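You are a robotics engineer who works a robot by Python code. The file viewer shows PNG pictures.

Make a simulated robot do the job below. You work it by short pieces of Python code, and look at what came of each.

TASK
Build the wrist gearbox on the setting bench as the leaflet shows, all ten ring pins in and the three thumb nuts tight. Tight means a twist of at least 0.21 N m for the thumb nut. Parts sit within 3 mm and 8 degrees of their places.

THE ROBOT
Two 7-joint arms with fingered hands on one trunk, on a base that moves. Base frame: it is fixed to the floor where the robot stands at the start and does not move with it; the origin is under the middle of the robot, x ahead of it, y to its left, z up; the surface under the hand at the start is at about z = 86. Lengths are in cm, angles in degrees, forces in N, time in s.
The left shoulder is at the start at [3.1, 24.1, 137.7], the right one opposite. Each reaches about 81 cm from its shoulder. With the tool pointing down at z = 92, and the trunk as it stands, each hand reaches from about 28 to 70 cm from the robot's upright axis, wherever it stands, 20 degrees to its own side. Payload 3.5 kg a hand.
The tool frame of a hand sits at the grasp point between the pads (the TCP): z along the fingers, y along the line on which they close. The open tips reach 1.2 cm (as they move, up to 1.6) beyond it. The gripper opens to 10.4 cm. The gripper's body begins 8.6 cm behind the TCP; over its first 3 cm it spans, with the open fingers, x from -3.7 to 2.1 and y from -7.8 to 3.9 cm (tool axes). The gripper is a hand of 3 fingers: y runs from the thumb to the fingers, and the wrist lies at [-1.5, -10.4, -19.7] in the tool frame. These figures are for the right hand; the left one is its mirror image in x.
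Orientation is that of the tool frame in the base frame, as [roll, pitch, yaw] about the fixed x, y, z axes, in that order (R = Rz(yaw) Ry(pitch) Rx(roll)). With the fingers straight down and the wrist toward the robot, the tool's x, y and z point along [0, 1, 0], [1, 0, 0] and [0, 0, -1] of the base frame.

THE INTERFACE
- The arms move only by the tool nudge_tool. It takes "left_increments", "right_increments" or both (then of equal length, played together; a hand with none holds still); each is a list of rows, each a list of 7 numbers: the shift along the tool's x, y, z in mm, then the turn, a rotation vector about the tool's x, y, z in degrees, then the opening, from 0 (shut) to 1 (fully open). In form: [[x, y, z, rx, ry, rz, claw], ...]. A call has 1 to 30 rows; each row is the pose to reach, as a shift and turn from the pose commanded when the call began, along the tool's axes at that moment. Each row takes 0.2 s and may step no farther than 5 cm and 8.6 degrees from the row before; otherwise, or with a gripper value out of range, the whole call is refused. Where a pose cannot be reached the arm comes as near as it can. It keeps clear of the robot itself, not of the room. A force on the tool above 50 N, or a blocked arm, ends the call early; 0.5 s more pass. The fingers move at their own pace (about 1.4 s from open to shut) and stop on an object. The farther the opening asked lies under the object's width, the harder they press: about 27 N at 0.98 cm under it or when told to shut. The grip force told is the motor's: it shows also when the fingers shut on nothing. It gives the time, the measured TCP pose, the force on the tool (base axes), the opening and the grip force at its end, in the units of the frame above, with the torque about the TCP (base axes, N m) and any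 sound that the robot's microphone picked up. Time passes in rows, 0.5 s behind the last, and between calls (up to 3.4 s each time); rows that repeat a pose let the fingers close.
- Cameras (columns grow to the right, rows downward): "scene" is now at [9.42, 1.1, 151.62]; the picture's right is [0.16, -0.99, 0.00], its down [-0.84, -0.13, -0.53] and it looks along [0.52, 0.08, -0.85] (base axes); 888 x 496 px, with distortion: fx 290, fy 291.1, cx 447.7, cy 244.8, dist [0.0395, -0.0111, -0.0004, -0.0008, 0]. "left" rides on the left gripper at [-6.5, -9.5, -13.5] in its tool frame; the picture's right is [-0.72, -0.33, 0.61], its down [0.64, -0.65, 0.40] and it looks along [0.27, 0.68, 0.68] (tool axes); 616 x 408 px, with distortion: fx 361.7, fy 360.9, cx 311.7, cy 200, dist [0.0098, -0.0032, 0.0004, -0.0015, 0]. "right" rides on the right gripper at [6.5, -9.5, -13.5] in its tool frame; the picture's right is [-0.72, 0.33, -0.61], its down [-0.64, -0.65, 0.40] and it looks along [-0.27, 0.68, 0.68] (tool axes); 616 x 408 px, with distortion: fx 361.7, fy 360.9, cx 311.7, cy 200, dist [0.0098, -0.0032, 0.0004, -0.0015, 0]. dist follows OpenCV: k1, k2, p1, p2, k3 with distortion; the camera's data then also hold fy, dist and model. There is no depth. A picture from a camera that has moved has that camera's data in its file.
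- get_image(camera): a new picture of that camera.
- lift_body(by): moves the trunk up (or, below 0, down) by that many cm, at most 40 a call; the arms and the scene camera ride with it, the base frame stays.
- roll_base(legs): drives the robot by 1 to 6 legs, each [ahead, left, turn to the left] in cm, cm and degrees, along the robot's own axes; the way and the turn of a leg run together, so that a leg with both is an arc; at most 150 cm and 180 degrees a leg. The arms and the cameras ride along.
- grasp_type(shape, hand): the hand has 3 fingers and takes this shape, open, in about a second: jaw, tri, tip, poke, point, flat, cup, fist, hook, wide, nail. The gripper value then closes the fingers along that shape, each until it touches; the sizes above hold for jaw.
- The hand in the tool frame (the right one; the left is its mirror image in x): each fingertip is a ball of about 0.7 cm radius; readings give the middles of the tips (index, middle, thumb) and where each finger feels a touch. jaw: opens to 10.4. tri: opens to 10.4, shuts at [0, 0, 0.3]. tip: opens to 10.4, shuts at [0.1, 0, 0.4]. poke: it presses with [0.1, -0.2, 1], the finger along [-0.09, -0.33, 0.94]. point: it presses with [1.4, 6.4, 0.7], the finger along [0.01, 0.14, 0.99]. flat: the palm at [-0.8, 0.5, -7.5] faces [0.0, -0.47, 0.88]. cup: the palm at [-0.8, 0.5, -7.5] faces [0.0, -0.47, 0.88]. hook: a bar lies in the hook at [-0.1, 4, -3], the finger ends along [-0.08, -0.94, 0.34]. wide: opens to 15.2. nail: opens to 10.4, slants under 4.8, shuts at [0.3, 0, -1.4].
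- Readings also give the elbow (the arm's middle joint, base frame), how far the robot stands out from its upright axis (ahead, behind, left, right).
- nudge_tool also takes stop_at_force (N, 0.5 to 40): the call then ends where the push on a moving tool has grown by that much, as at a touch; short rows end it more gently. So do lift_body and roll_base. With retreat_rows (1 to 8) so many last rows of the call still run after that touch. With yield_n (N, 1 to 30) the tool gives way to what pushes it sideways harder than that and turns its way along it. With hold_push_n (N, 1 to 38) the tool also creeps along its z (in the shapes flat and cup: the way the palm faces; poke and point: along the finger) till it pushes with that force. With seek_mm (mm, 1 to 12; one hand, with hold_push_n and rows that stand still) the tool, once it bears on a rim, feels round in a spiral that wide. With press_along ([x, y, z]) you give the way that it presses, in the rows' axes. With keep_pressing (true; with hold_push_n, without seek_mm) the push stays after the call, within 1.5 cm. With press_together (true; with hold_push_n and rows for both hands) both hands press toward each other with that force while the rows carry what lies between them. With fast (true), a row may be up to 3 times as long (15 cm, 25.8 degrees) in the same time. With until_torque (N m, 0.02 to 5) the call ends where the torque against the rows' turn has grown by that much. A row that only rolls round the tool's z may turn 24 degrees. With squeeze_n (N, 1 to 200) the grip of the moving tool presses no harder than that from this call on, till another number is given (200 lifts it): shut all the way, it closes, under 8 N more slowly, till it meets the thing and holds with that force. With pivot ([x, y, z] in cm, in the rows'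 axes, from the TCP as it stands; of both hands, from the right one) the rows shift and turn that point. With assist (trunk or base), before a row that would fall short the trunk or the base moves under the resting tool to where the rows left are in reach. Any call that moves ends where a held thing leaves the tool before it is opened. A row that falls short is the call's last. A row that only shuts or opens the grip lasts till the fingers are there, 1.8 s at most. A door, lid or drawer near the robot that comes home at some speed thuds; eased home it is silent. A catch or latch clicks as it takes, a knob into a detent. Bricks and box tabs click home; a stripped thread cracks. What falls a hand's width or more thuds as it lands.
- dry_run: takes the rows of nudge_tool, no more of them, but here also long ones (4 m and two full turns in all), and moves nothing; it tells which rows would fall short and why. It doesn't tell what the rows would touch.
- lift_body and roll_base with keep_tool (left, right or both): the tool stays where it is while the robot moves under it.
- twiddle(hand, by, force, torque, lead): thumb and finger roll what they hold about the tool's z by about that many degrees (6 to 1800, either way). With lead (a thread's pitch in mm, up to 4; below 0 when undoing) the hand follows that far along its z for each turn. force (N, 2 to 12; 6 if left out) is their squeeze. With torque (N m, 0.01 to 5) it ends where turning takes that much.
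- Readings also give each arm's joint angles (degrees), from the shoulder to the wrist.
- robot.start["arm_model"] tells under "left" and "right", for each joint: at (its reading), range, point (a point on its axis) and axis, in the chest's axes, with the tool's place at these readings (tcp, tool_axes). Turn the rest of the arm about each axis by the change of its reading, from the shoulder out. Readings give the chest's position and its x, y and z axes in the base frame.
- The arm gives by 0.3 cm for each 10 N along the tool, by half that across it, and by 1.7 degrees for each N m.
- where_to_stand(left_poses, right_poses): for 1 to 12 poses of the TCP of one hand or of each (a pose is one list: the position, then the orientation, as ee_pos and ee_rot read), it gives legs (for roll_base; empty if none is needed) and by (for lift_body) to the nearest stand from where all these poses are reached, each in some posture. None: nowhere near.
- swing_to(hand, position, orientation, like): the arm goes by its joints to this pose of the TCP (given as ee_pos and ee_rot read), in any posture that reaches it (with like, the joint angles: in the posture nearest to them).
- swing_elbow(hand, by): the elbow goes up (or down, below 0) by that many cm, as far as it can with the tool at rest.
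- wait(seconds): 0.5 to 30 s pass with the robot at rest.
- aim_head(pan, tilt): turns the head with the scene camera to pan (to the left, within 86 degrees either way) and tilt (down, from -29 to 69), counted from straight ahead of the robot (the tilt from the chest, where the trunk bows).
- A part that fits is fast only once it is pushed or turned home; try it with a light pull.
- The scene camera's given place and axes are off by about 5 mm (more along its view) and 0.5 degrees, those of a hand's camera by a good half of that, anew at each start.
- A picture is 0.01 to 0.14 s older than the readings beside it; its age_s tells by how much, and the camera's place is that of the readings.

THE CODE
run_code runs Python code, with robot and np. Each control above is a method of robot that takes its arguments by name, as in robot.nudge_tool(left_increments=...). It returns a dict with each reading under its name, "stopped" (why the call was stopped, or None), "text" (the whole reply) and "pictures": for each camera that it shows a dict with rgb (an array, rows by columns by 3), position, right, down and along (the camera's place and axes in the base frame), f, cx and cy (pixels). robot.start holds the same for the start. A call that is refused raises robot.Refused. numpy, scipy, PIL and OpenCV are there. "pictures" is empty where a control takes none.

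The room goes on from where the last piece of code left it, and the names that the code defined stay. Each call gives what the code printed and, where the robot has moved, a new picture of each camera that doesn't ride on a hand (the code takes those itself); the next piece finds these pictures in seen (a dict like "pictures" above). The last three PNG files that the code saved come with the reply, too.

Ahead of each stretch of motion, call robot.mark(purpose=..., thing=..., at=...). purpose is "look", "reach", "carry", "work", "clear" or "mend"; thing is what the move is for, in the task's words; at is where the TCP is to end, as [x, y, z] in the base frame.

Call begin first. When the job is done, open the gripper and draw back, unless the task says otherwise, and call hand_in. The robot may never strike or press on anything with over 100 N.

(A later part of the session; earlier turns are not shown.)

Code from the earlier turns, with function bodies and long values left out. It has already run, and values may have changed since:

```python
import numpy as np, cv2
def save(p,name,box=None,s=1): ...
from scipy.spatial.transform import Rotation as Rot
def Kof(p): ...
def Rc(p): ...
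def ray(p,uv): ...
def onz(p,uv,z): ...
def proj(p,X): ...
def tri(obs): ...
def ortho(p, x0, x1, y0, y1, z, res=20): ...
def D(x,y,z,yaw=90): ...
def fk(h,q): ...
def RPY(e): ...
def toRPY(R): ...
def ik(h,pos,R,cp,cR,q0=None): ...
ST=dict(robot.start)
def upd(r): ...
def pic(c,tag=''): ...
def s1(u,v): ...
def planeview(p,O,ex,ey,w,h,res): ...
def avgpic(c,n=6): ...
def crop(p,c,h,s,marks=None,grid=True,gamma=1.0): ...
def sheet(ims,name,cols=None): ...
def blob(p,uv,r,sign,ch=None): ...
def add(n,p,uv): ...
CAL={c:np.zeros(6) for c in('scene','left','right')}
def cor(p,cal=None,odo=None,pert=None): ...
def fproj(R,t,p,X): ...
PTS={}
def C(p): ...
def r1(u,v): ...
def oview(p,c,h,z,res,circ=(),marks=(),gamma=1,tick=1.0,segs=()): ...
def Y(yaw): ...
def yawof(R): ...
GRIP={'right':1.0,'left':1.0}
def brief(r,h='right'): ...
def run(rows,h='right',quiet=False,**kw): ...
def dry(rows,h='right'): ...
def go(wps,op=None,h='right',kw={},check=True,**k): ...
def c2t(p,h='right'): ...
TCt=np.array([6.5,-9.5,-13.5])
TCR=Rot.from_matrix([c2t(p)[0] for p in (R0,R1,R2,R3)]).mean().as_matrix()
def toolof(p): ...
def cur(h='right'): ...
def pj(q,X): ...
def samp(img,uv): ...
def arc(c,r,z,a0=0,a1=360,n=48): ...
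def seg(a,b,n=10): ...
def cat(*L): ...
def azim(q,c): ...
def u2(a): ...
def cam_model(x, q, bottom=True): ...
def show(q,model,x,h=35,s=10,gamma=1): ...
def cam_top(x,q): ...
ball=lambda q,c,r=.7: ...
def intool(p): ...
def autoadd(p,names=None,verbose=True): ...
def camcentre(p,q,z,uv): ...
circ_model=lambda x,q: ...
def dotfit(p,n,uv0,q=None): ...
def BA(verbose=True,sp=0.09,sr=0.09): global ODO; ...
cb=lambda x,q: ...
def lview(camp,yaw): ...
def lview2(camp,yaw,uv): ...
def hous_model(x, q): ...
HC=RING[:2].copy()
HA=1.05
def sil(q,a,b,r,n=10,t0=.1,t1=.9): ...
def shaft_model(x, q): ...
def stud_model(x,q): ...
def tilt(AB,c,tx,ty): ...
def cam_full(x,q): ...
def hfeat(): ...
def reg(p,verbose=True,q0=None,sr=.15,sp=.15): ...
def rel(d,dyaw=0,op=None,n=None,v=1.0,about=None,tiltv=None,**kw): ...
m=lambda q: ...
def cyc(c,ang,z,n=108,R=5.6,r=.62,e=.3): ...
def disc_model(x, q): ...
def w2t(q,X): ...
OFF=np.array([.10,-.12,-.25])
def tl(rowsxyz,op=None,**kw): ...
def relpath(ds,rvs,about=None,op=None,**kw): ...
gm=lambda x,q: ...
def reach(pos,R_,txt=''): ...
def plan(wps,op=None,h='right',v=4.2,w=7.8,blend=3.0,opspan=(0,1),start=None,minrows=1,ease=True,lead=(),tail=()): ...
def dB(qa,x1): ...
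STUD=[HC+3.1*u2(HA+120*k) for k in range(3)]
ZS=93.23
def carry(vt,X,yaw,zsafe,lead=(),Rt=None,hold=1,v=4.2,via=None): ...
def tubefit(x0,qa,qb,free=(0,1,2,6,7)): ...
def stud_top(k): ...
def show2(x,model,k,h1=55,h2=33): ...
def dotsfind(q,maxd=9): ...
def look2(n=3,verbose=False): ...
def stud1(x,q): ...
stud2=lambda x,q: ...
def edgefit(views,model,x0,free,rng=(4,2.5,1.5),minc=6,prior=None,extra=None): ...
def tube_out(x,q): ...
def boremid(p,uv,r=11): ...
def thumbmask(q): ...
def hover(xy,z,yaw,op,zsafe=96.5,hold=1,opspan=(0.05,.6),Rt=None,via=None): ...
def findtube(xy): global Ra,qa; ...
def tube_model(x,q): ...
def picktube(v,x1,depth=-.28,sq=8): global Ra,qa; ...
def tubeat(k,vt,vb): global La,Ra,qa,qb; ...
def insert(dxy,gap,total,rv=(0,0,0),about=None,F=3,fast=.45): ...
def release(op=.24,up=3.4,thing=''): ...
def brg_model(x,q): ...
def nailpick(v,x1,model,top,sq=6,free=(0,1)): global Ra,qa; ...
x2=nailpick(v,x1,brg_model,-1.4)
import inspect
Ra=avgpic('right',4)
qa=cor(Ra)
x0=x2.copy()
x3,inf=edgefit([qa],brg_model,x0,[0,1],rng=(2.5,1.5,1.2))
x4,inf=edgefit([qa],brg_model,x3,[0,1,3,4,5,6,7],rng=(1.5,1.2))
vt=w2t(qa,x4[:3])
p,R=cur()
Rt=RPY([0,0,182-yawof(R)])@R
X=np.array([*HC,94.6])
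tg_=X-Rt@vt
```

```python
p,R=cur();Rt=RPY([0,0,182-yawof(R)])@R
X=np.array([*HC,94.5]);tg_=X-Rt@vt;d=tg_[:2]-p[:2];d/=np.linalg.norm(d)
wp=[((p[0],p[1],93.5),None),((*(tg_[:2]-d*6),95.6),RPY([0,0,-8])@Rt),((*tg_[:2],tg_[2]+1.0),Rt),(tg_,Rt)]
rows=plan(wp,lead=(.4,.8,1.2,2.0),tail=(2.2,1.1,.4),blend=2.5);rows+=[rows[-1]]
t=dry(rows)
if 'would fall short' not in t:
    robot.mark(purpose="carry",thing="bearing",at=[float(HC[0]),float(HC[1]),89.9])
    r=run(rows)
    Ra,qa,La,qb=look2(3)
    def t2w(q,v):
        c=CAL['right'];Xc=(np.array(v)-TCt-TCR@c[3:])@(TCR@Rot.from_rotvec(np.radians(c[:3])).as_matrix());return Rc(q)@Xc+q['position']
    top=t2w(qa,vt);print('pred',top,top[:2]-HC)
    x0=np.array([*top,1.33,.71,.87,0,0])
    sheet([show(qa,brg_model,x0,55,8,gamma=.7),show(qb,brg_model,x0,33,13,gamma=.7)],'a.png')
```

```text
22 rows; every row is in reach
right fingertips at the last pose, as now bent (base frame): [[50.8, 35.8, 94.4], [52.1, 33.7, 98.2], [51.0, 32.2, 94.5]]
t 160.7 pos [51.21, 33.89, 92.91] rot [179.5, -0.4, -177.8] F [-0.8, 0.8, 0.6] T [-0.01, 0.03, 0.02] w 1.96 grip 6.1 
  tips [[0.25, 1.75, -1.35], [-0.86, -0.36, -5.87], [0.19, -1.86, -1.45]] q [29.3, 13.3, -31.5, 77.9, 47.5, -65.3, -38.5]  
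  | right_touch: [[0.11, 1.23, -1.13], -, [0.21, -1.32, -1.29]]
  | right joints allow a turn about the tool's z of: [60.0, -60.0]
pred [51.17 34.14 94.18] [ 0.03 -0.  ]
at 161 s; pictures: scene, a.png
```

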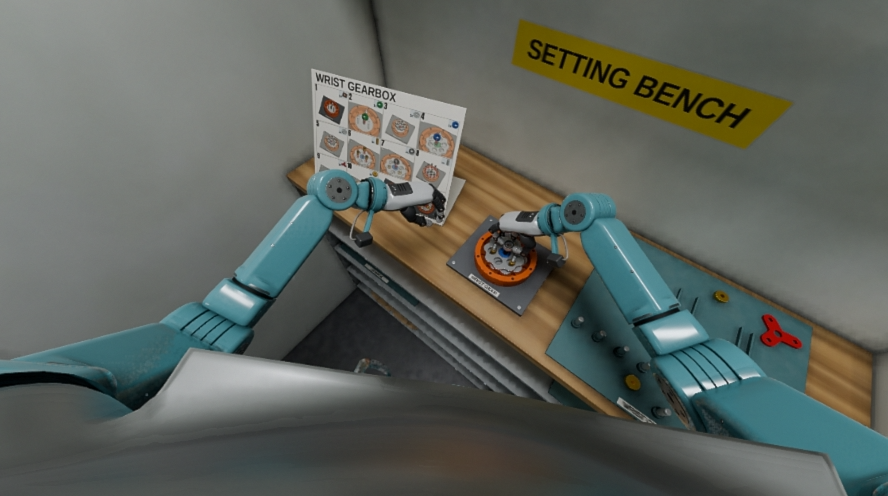

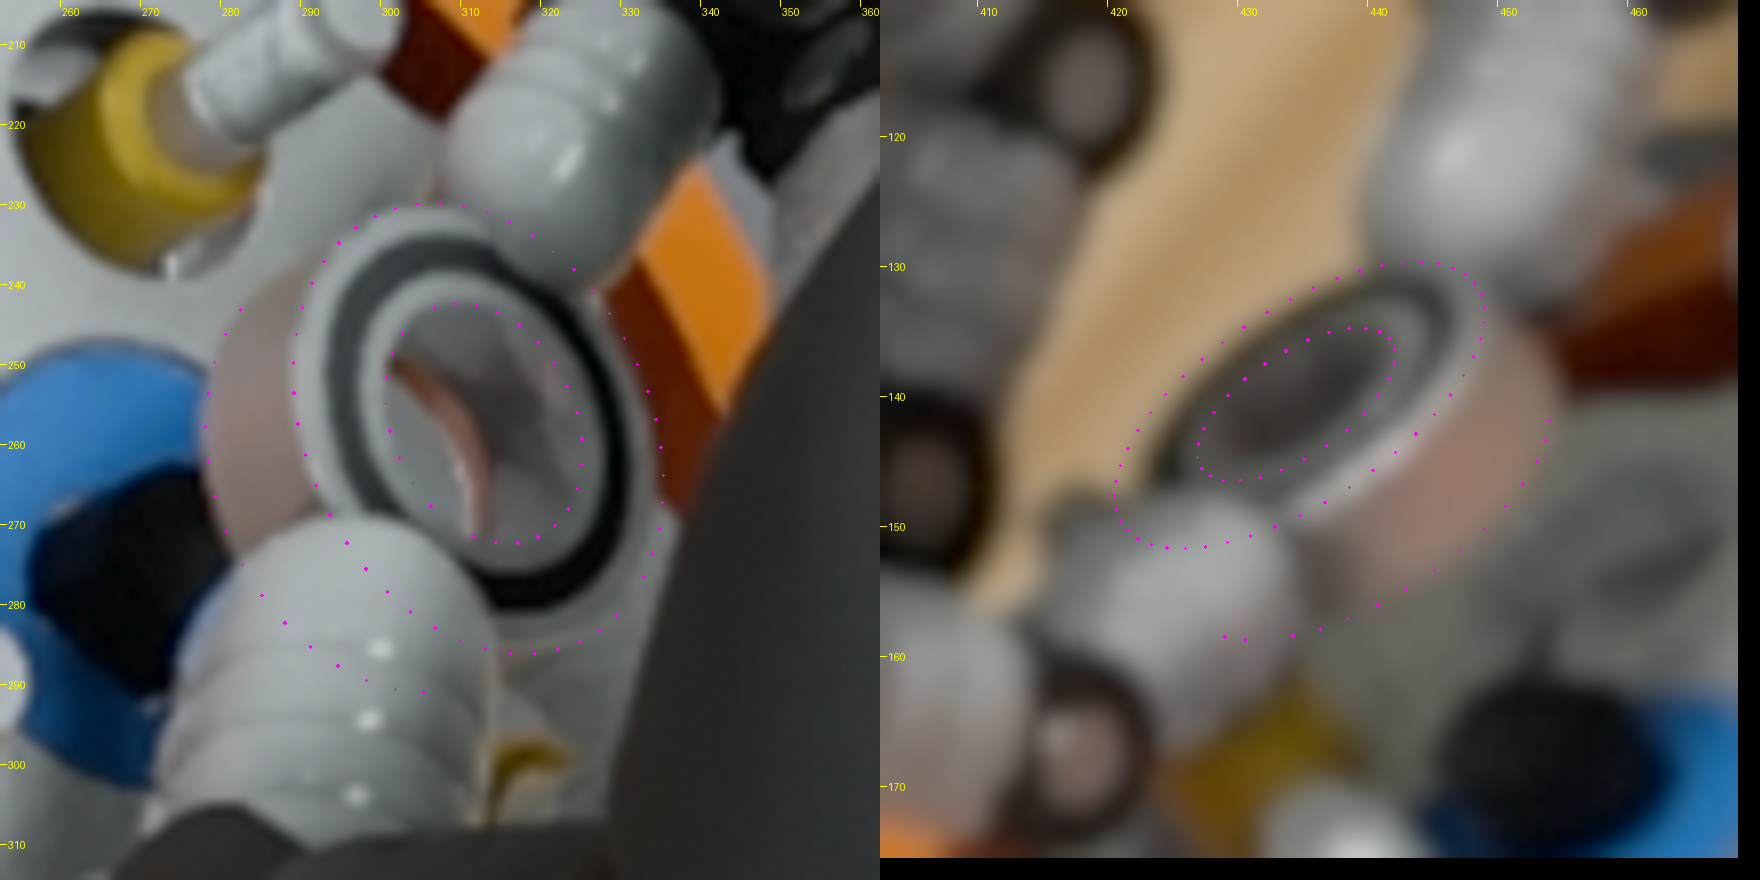

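```python
def brg2(x,q):
    c=x[:2];a=azim(q,c)
    return tilt(cat(arc(c,x[3],x[2],n=40),arc(c,x[4],x[2],n=28),arc(c,x[3],x[2]-x[5],a-70,a+70,16)),x[:3],x[6],x[7])
xb,inf=edgefit([qa,qb],brg2,x0,[0,1,2,6,7],rng=(1.5,1.2));print(xb,inf,xb[:2]-HC)
shaft=lambda x,q:arc(x[:2],x[3],x[2],n=30)
sheet([crop(Ra,pj(qa,[*HC,92.6])[0],55,8,np.vstack([pj(qa,brg2(xb,qa)[0]),pj(qa,arc(HC,.62,91.07,n=30)[0])]),gamma=.7),crop(La,pj(qb,[*HC,92.6])[0],33,13,np.vstack([pj(qb,brg2(xb,qb)[0]),pj(qb,arc(HC,.62,91.07,n=30)[0])]),gamma=.7)],'a.png')
print(cur(), w2t(qa,xb[:3])+OFF)
p,R=cur()
for k in range(3): print(k,w2t(qa,[*STUD[k],ZS])+OFF)
```

```text
[51.2  34.17 94.1   1.33  0.71  0.87 -0.2   1.1 ] n=131 inl=0.53 med=0.47 [0.05 0.03]
(array([51.11, 34.13, 93.07]), array([[-1.  , -0.04, -0.01],
       [-0.04,  1.  ,  0.01],
       [ 0.01,  0.01, -1.  ]])) [ 0.22  0.03 -1.43]
0 [-2.83 -0.07 -0.58]
1 [ 1.76  2.71 -0.52]
2 [ 1.87 -2.66 -0.57]
at 161 s; pictures: a.png
```

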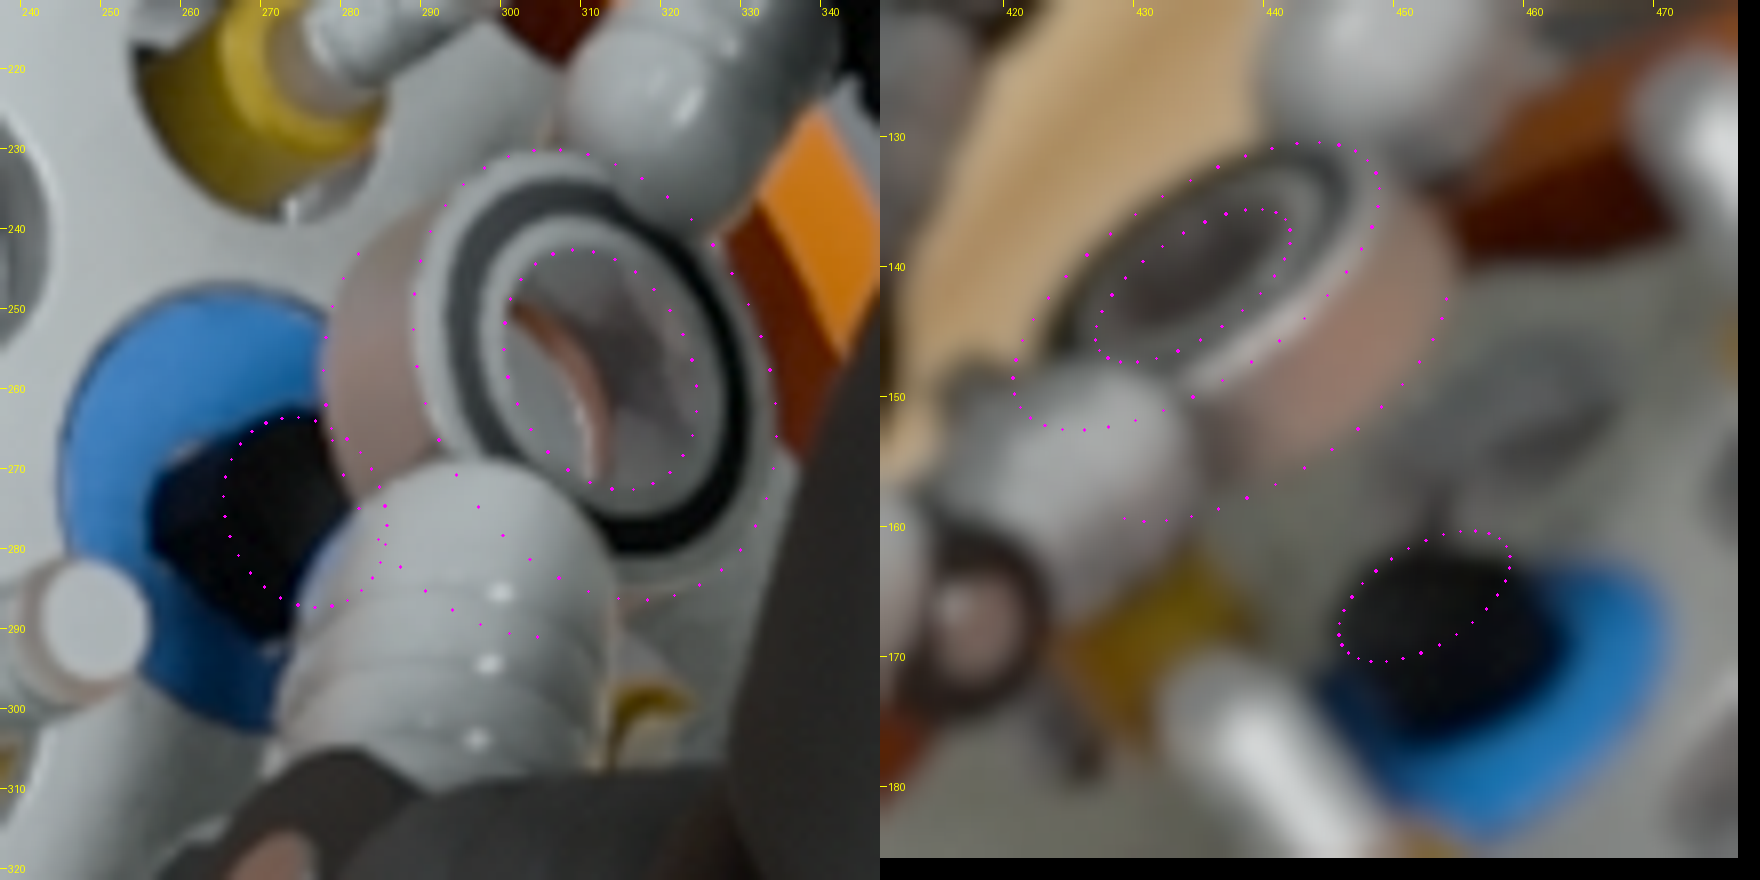

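```python
r=relpath([[-.03,-.01,-z] for z in (.5,1.0,1.5,1.95,2.2,2.4,2.6,2.8,2.95)],[(0,0,0)]*9,stop_at_force=3)
Ra,qa,La,qb=look2(3)
top=t2w(qa,vt);print('pred',top,top[:2]-HC)
x0=np.array([*top,1.33,.71,.87,0,0])
sheet([show(qa,brg_model,x0,55,8,gamma=.7),show(qb,brg_model,x0,33,13,gamma=.7)],'a.png')
```

```text
t 162.8 pos [51.19, 34.14, 89.96] rot [179.5, -0.4, -178.0] F [0.3, -0.2, -0.7] T [-0.01, 0.04, 0.01] w 1.96 grip 6.0 
  tips [[0.27, 1.63, -1.38], [-0.86, -0.36, -5.87], [0.19, -1.86, -1.45]] q [29.9, 13.5, -34.9, 72.1, 49.8, -59.5, -40.7]  
  | right_touch: [[0.09, 1.22, -1.22], -, [0.18, -1.27, -1.29]]
  | right joints allow a turn about the tool's z of: [60.0, -50.0]
pred [51.14 34.21 91.32] [-0.    0.06]
at 163 s; pictures: scene, a.png
```

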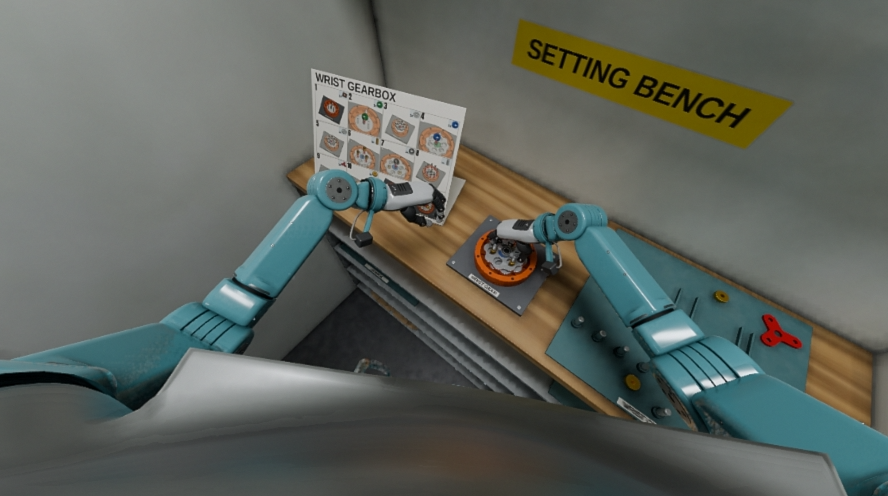

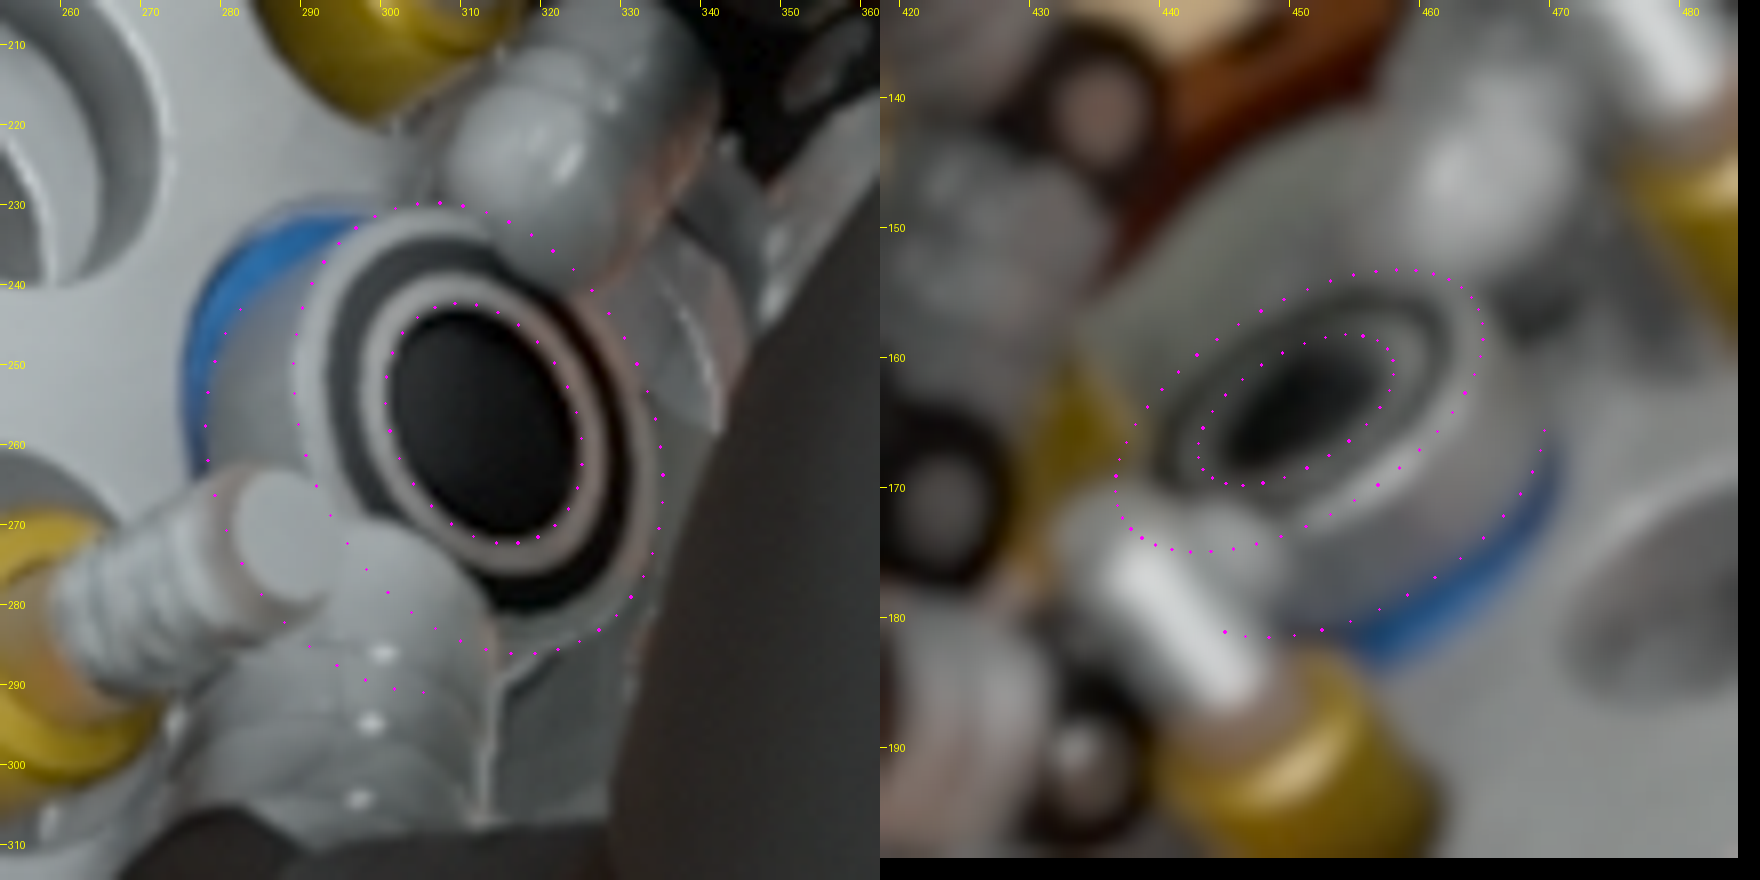

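```python
r=relpath([[0,-.02,-.12],[0,-.02,-.25]],[(0,0,0)]*2,stop_at_force=3)
p,R=cur();robot.mark(purpose="clear",thing="bearing",at=[float(p[0]),float(p[1]-1),float(p[2]+6)])
r=relpath([[0,0,0],[0,0,0.1],[0,0,.7],[0,0,2.2],[0,0,4.2],[0,-.3,5.6],[0,-.6,6.2]],[[0,0,0]]*7,op=.31)
Ra,qa,La,qb=look2(3)
x0=np.array([*HC,91.14,1.33,.71,.87,0,0])
xb,inf=edgefit([qa,qb],brg2,x0,[0,1,2,6,7],rng=(1.5,1.2));print(xb,inf,xb[:2]-HC)
sheet([show(qa,brg_model,x0,55,8,gamma=.7),show(qb,brg_model,x0,33,13,gamma=.7)],'a.png')
```

```text
t 163.4 pos [51.19, 34.24, 89.98] rot [179.3, -0.3, -177.9] F [-0.6, 0.5, 0.5] T [0.02, -0.01, 0.0] w 1.99 grip 5.5 
  tips [[0.27, 1.63, -1.38], [-0.86, -0.36, -5.87], [0.19, -1.86, -1.45]] q [29.8, 13.4, -34.8, 71.7, 50.0, -59.1, -41.3]  
  | right_touch: [[0.13, 1.19, -1.07], -, [0.19, -1.26, -1.26]]
  | right joints allow a turn about the tool's z of: [60.0, -50.0]
t 166.0 pos [51.16, 33.41, 96.09] rot [179.3, -0.3, -177.9] F [-0.5, -0.8, -0.1] T [0.0, -0.03, 0.04] w 3.25 grip 0.0 
  tips [[0.22, 2.31, -1.32], [-0.96, -0.26, -4.65], [0.21, -2.38, -1.51]] q [30.9, 17.0, -33.7, 84.2, 49.5, -68.1, -33.2]  
  | right joints allow a turn about the tool's z of: [80.0, -70.0]
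[51.21 34.23 91.04  1.33  0.71  0.87 -1.55  0.32] n=144 inl=0.72 med=0.28 [0.07 0.08]
at 166 s; pictures: scene, a.png
```

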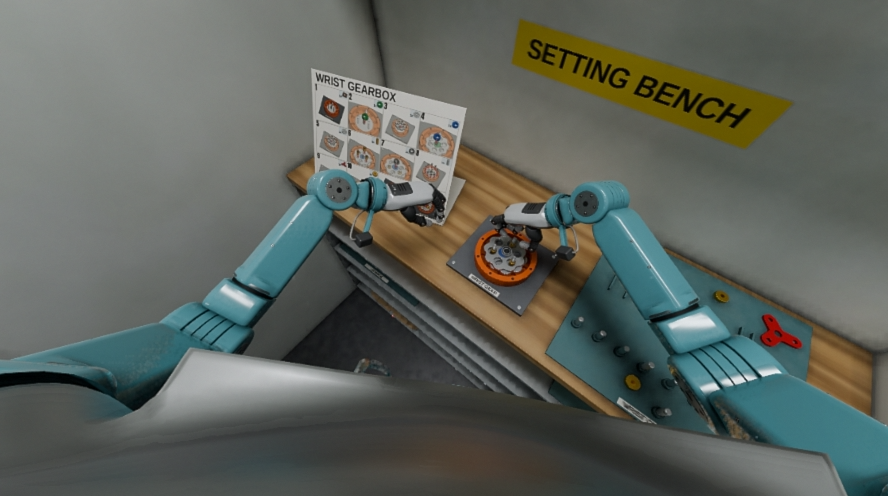

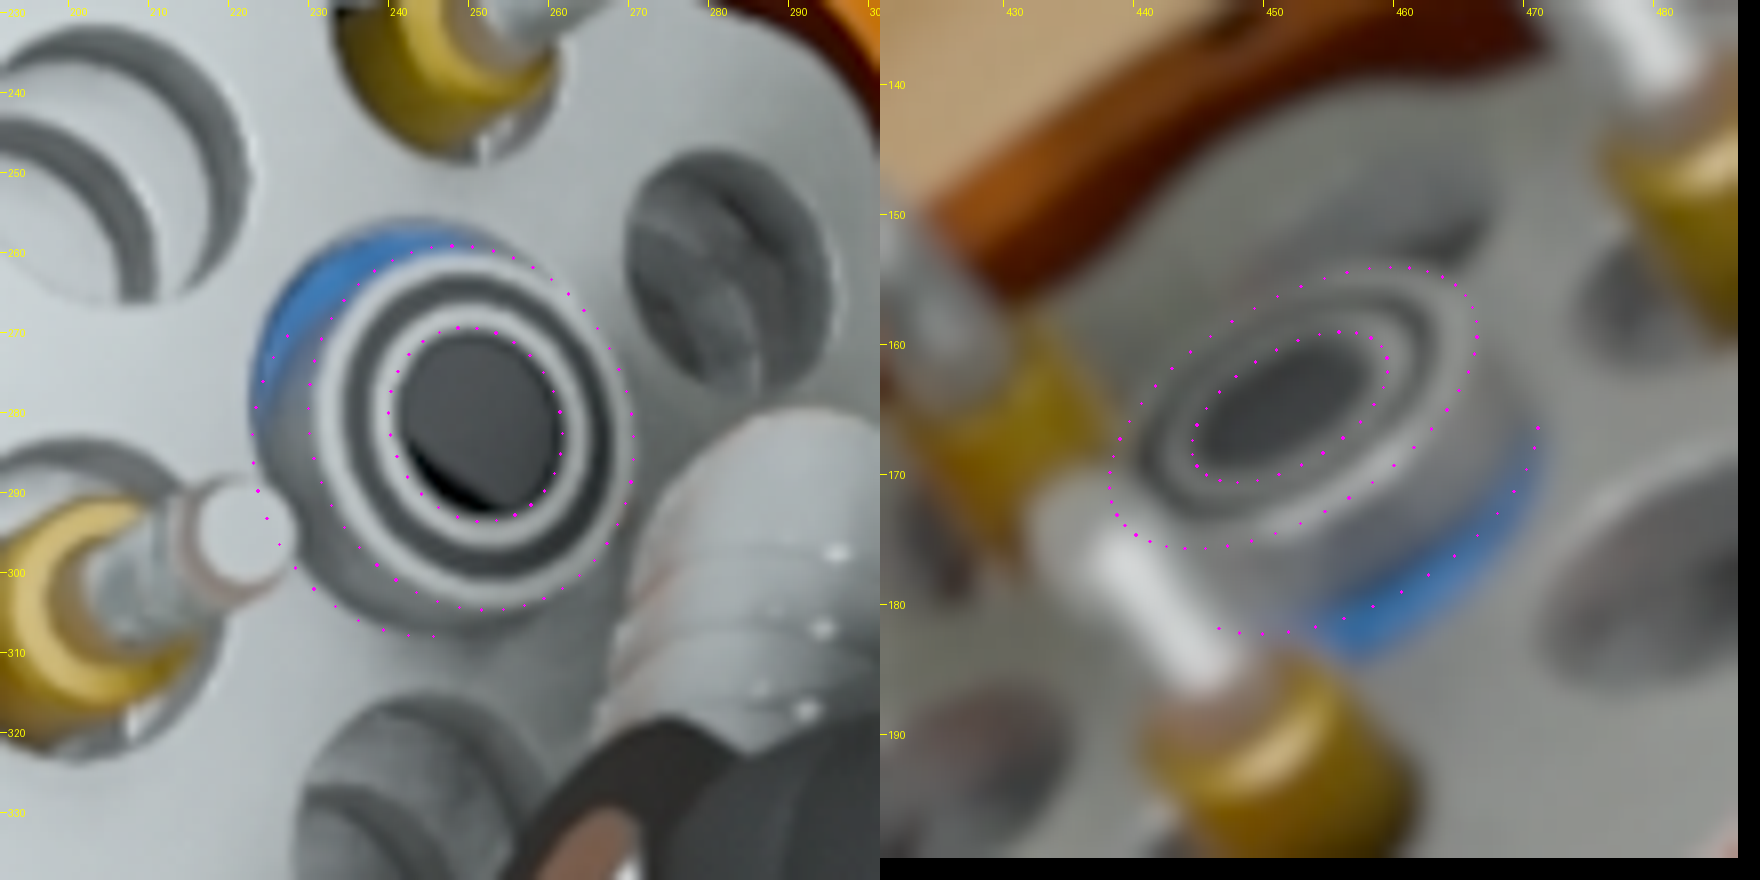

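```python
HOLE=[np.array(HC)+5.6*u2(90+HA+36*k) for k in range(10)]
mk=np.vstack([pj(qa,arc(h,.6,90.27,n=16)[0]) for h in HOLE])
crop(Ra,pj(qa,[*HC,90])[0],130,4,mk,gamma=.8).save('a.png')
mk=np.vstack([pj(qb,arc(h,.6,90.27,n=16)[0]) for h in HOLE])
crop(La,pj(qb,[*HC,90])[0],100,5,mk,gamma=.8).save('b.png')
def capd(a,b,c,d):
    t=np.linspace(0,1,15)[:,None];P=a+(b-a)*t;Q=c+(d-c)*t
    return np.linalg.norm(P[:,None]-Q[None],axis=2).min()
def clr(k,yaw,zt=90.9,half=1.95):
    R=Y(yaw);p=np.array([*HOLE[k],zt]);m=9
    caps=[((.1,half,.4),(.1,half+1.6,-2.3),.8),((.1,half+1.6,-2.3),(.3,half+2.4,-5),1.0),((.1,-half,.4),(.1,-half-1.6,-2.3),.9),((.1,-half-1.6,-2.3),(.1,-half-2.2,-5),1.1),((-.9,.7,-3.7),(-.9,3.3,-3.7),.8)]
    for a,b,r in caps:
        A=p+R@np.array(a);B=p+R@np.array(b)
        for s in STUD: m=min(m,capd(A,B,np.array([*s[:2],90.3]),np.array([*s[:2],93.0]))-r-.42,capd(A,B,np.array([*s[:2],90.3]),np.array([*s[:2],90.8]))-r-.66)
    mp=9
    for a,b,r in caps:
        A=p+R@np.array(a);B=p+R@np.array(b)
        for j in ((k+1)%10,(k-1)%10): mp=min(mp,capd(A,B,np.array([*HOLE[j],89]),np.array([*HOLE[j],90.7]))-r-.6)
    return m,mp
ys=range(110,221,10)
print('    ',*['%9d'%y for y in ys])
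for k in range(10): print(k,int(91+36*k)%360,*['%4.1f/%4.1f'%clr(k,y) for y in ys])
print({k:np.round(v,2) for k,v in PTS.items() if k[0]=='p'})
```

```text
110       120       130       140       150       160       170       180       190       200       210       220
0 91  0.8/-0.3  0.4/-0.2 -0.0/ 0.0 -0.6/ 0.3 -1.1/ 0.7 -1.1/ 1.1 -0.6/ 1.4  0.0/ 1.8  0.4/ 1.7  0.8/ 1.4  1.1/ 1.0  1.4/ 0.6
1 127  0.9/-0.2  1.0/-0.0  1.1/-0.0  1.3/-0.2  1.3/-0.3  1.0/-0.1  0.7/ 0.1  0.3/ 0.5 -0.0/ 0.9 -0.4/ 1.2 -0.8/ 1.6 -1.1/ 1.9
2 163 -0.8/ 0.6 -0.3/ 0.2  0.3/-0.0  0.9/-0.2  1.2/-0.1  1.6/ 0.1  1.9/-0.1  2.1/-0.3  1.9/-0.3  1.4/-0.0  1.0/ 0.3  0.7/ 0.6
3 199  0.8/ 1.9  1.2/ 1.5  0.9/ 1.2  0.8/ 0.8  1.0/ 0.5  1.4/ 0.1  1.9/-0.1  2.2/-0.2  2.1/-0.1  1.8/ 0.0  1.4/-0.2  1.0/-0.3
4 235 -0.4/ 0.9 -0.7/ 1.2 -1.0/ 1.6 -1.0/ 1.9 -0.7/ 1.7 -0.4/ 1.4 -0.0/ 1.0  0.3/ 0.7  0.7/ 0.3  0.9/ 0.0  1.0/-0.2  1.1/-0.2
5 271  1.9/-0.2  2.2/-0.0  1.8/ 0.3  1.5/ 0.6  1.3/ 1.0  0.9/ 1.4  0.6/ 1.7  0.2/ 1.9 -0.3/ 1.6 -0.9/ 1.3 -1.1/ 0.9 -0.6/ 0.5
6 307  1.7/-0.3  2.3/-0.2  2.1/-0.0  1.6/-0.2  1.0/-0.1  0.4/ 0.1 -0.1/ 0.4 -0.4/ 0.8 -0.3/ 1.2  0.2/ 1.5  0.8/ 1.9  1.2/ 1.8
7 343  0.7/ 0.7  1.1/ 0.3  1.4/-0.0  1.7/-0.2  1.7/-0.3  1.4/-0.1  1.0/-0.1  0.7/-0.2  0.4/-0.1 -0.0/ 0.2 -0.4/ 0.6 -0.7/ 0.9
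8 19 -0.4/ 1.8 -0.8/ 1.6 -1.3/ 1.3 -0.9/ 0.9 -0.5/ 0.5 -0.2/ 0.2  0.2/-0.1  0.5/-0.3  0.9/-0.3  1.2/-0.0  1.5/-0.2  1.8/-0.2
9 55  0.1/ 0.6  0.2/ 0.9  0.5/ 1.3  1.0/ 1.6  0.8/ 1.8  0.2/ 1.5 -0.3/ 1.1 -0.5/ 0.8 -0.3/ 0.4  0.2/ 0.0  0.8/-0.2  1.4/-0.3
{'p2': array([47.58,  3.05, 90.28]), 'p3': array([47.65, -1.77, 90.28]), 'p4': array([47.74, -6.58, 90.28]), 'p5': array([ 47.81, -11.36,  90.28]), 'p6': array([ 47.9 , -16.18,  90.28]), 'p7': array([ 47.98, -20.95,  90.28]), 'p9': array([41.53, -6.69, 90.28]), 'p0': array([47.38, 12.66, 90.29]), 'p1': array([47.48,  7.87, 90.28])}
at 166 s; pictures: a.png, b.png
```

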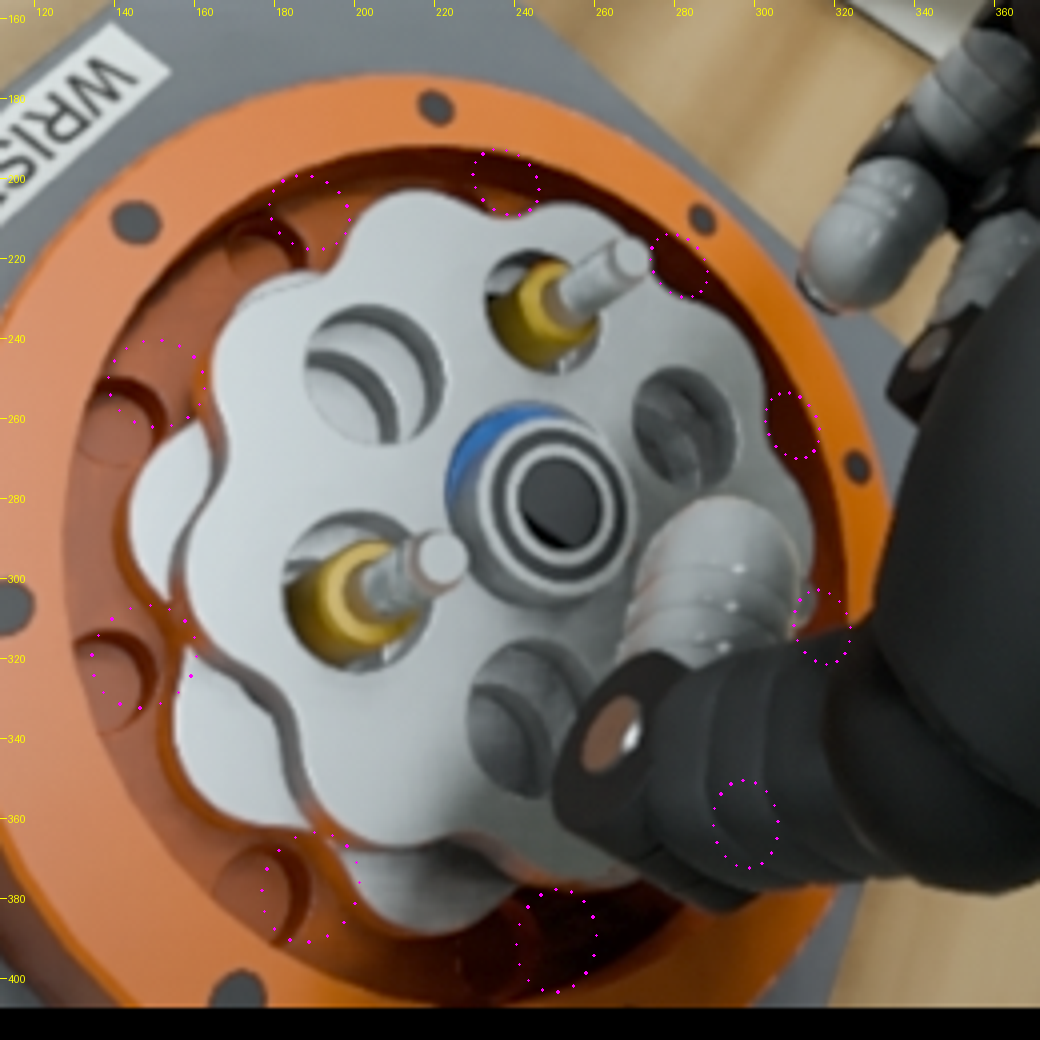

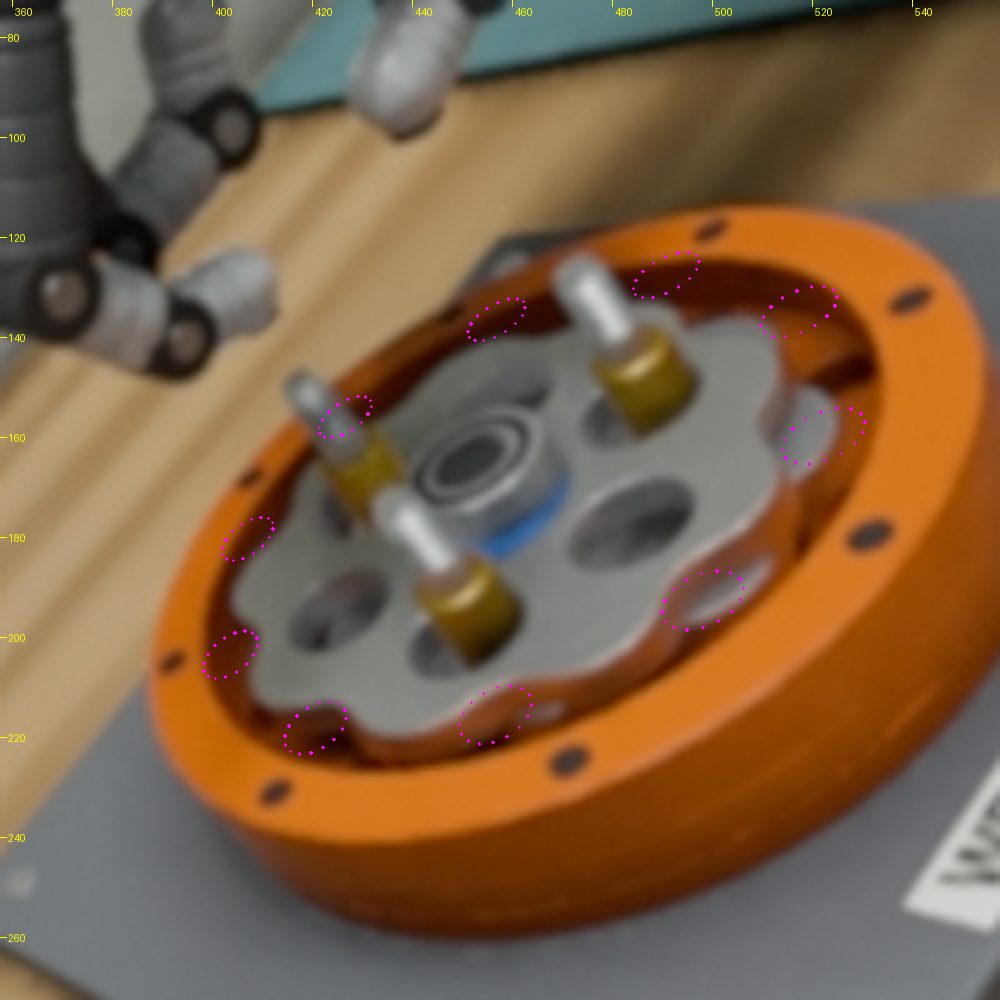

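```python
P=PTS['p0'];Rt=Y(140)
robot.mark(purpose="reach",thing="ring pin 1",at=[float(P[0]),float(P[1]),90.3])
r=upd(robot.grasp_type(shape='tip',hand='right'));GRIP['right']=1.0
xy=P[:2]-(Rt@np.array([.0,0.04,0]))[:2]
p,R=cur()
rows=plan([((xy[0]+.6,xy[1]+4,95.2),Y(145)),((*xy,92.8),Rt)],op=.26,opspan=(0,.8),tail=(2.2,1.1,.4),blend=2.5,v=3.6);rows+=[rows[-1]]
t=dry(rows)
if 'would fall' not in t:
    r=run(rows)
    Ra=avgpic('right',3);qa=cor(Ra)
    def pin_model(x,q):
        c=x[:2];a=azim(q,c);ch=.1
        return tilt(cat(arc(c,x[3]-ch*.45,x[2]-ch*.55,a+110,a+250,12),sil(q,[*c,x[2]],[*c,x[2]-x[5]],x[3],14)),x[:3],x[6],x[7])
    x0=np.array([*P,.6,0,2.7,0,0])
    save(Ra,'b.png',s=2)
    show(qa,pin_model,x0,50,8,gamma=.8).save('a.png')
```

```text
10 rows; every row is in reach
right fingertips at the last pose, as now bent (base frame): [[51.0, 17.1, 92.5], [47.8, 11.9, 97.5], [43.5, 8.2, 92.6]]
t 169.5 pos [47.21, 12.58, 92.86] rot [180.0, 0.1, 140.3] F [0.1, -0.3, 0.9] T [0.0, 0.0, 0.0] w 2.63 grip 0.0 
  tips [[0.01, 2.1, 0.37], [-0.96, -0.26, -4.65], [0.07, -2.26, 0.3]] q [-14.6, 32.2, -10.8, 121.6, 23.2, -59.2, 5.9]  
  | right joints allow a turn about the tool's z of: [50.0, -250.0]
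at 170 s; pictures: scene, b.png, a.png
```

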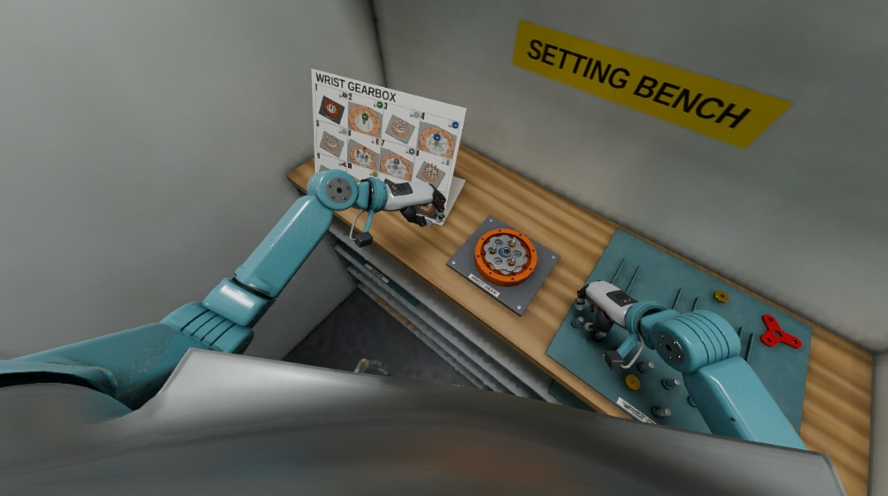

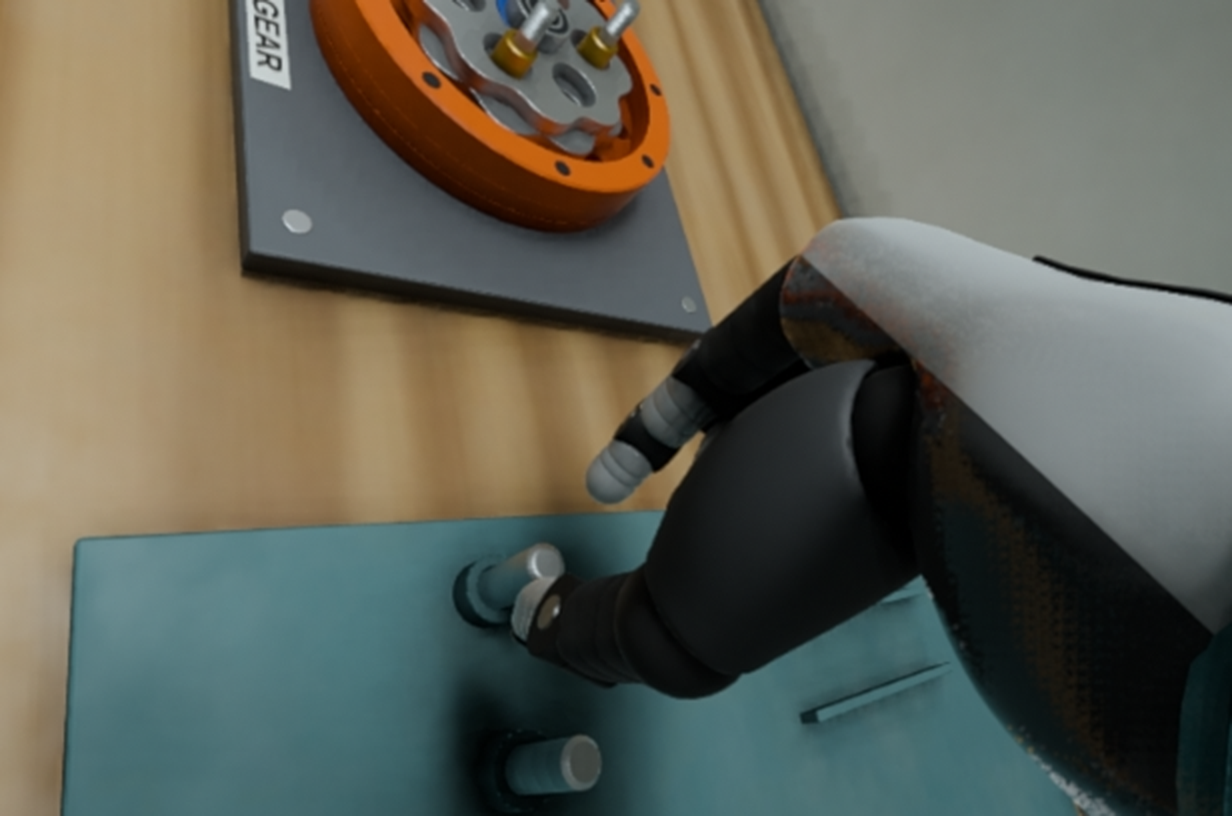

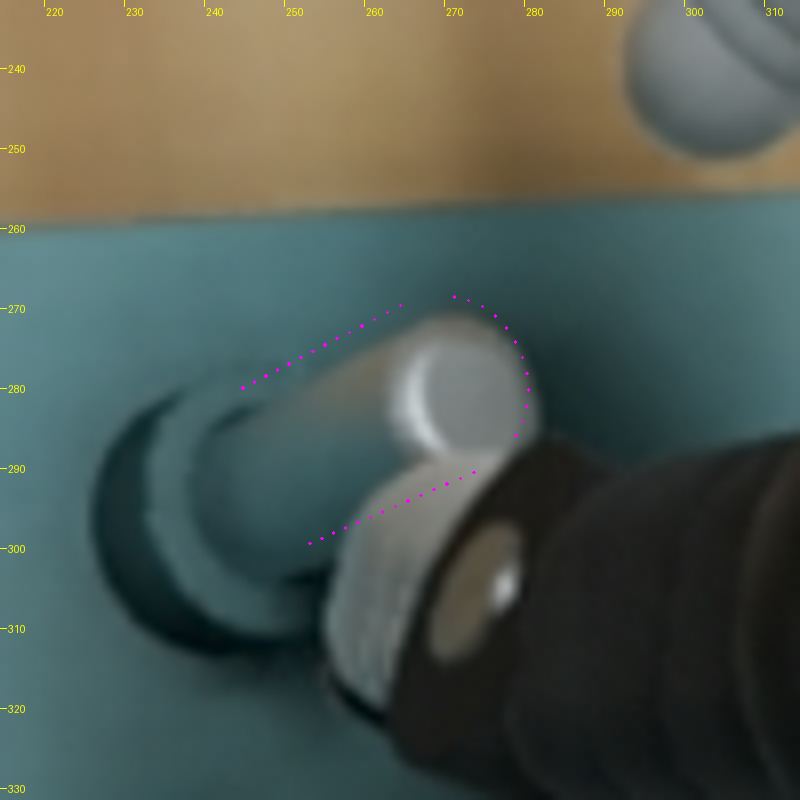

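```python
def pin_model(x,q):
    c=x[:2];a=azim(q,c);ch=.11
    return tilt(cat(arc(c,x[3]-ch*.45,x[2]-ch*.55,a+110,a+250,12),sil(q,[*c,x[2]],[*c,x[2]-x[5]],x[3],14)),x[:3],x[6],x[7])
# mask of the hand in the picture (thumb) for this opening
def polymask(pts,shape=(408,616)):
    M=np.zeros(shape,np.uint8);cv2.fillPoly(M,[np.array(pts,np.int32)],1);return M>0
qa['mask']=polymask([(254,300),(258,292),(268,286),(282,284),(330,280),(330,350),(260,330)])
x0=np.array([*onz(qa,(272.5,281),90.28),.6,0,2.7,0,0])
xp,inf=edgefit([qa],pin_model,x0,[0,1],rng=(2.5,1.5,1.2),minc=4);print(xp,inf,w2t(qa,xp[:3])+OFF)
x0=np.array([*onz(qa,(291,381),90.28),.6,0,2.7,0,0])
xq,inf=edgefit([qa],pin_model,x0,[0,1,3,6,7],rng=(2.5,1.5,1.2),minc=4,prior={6:(0,1),7:(0,1)});print(xq,inf,xq[:2]-PTS['p1'][:2],xp[:2]-PTS['p0'][:2])
sheet([show(qa,pin_model,xp,35,11,gamma=.7),show(qa,pin_model,xq,35,11,gamma=.6)],'a.png')
```

```text
[47.44 12.5  90.28  0.6   0.    2.7   0.    0.  ] n=22 inl=0.91 med=0.16 [-0.04 -0.01  2.22]
[47.54  7.69 90.28  0.6   0.    2.7  -0.27  0.23] n=40 inl=1.00 med=0.07 [ 0.06 -0.18] [ 0.06 -0.16]
at 170 s; pictures: a.png
```

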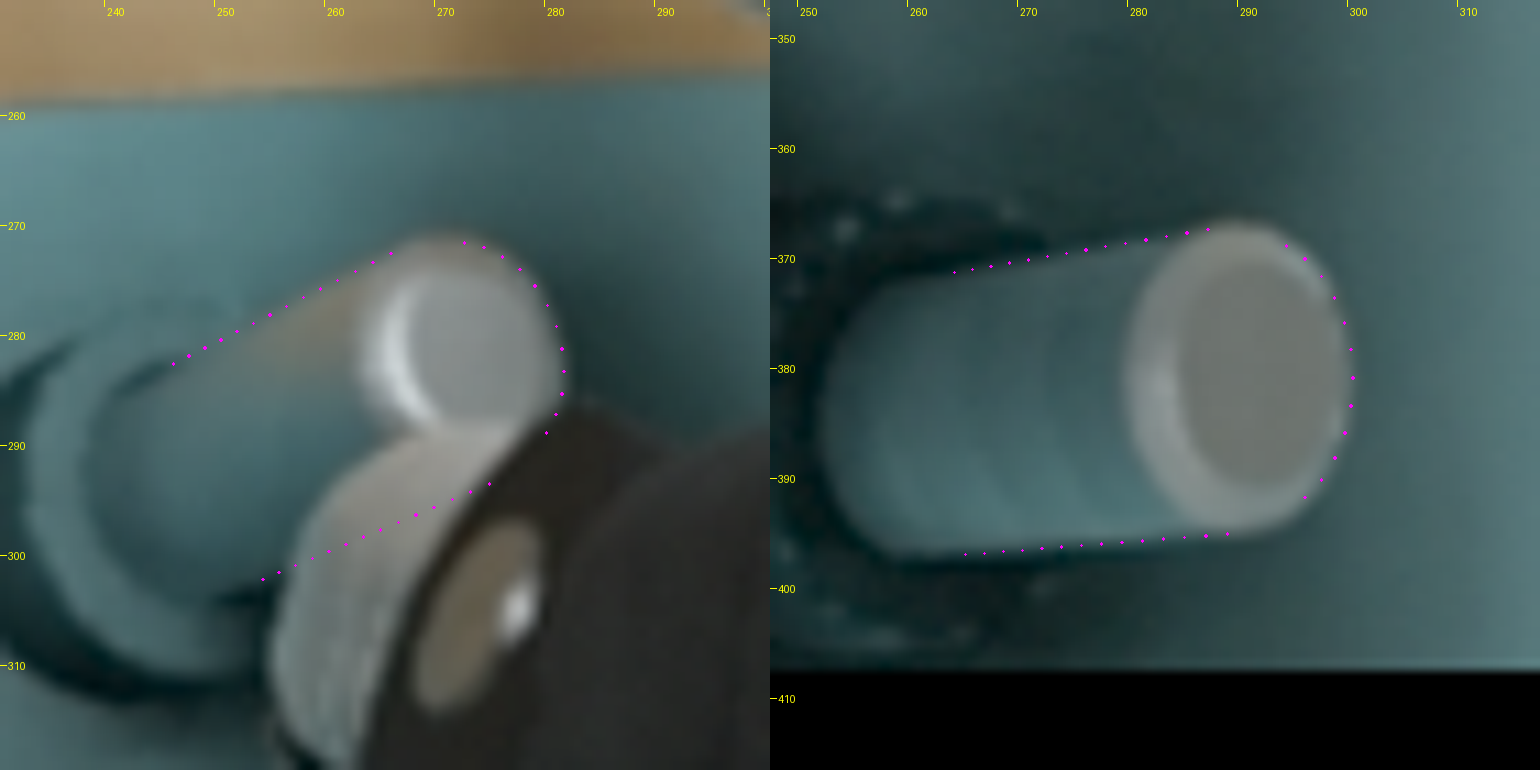

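```python
v=w2t(qa,xp[:3])+OFF
d=np.array([v[0]-.08,v[1]+.06,v[2]+.25]);r=tl([(*(d[:2]*.7),d[2]*.3),(*d[:2],d[2]*.65),(*d[:2],d[2]*.9),d],quiet=True)
Ra=avgpic('right',2);qa=cor(Ra);im1=show(qa,pin_model,xp,45,9,gamma=.7)
x2,inf=edgefit([qa],pin_model,xp,[0,1],rng=(4,2,1.2),minc=4);v=w2t(qa,x2[:3])+OFF;print('before closing',v,inf)
sheet([im1,show(qa,pin_model,x2,45,9,gamma=.7)],'a.png')
```

```text
before closing [-0.02 -0.11 -0.22] n=33 inl=0.88 med=0.20
at 171 s; pictures: scene, a.png
```

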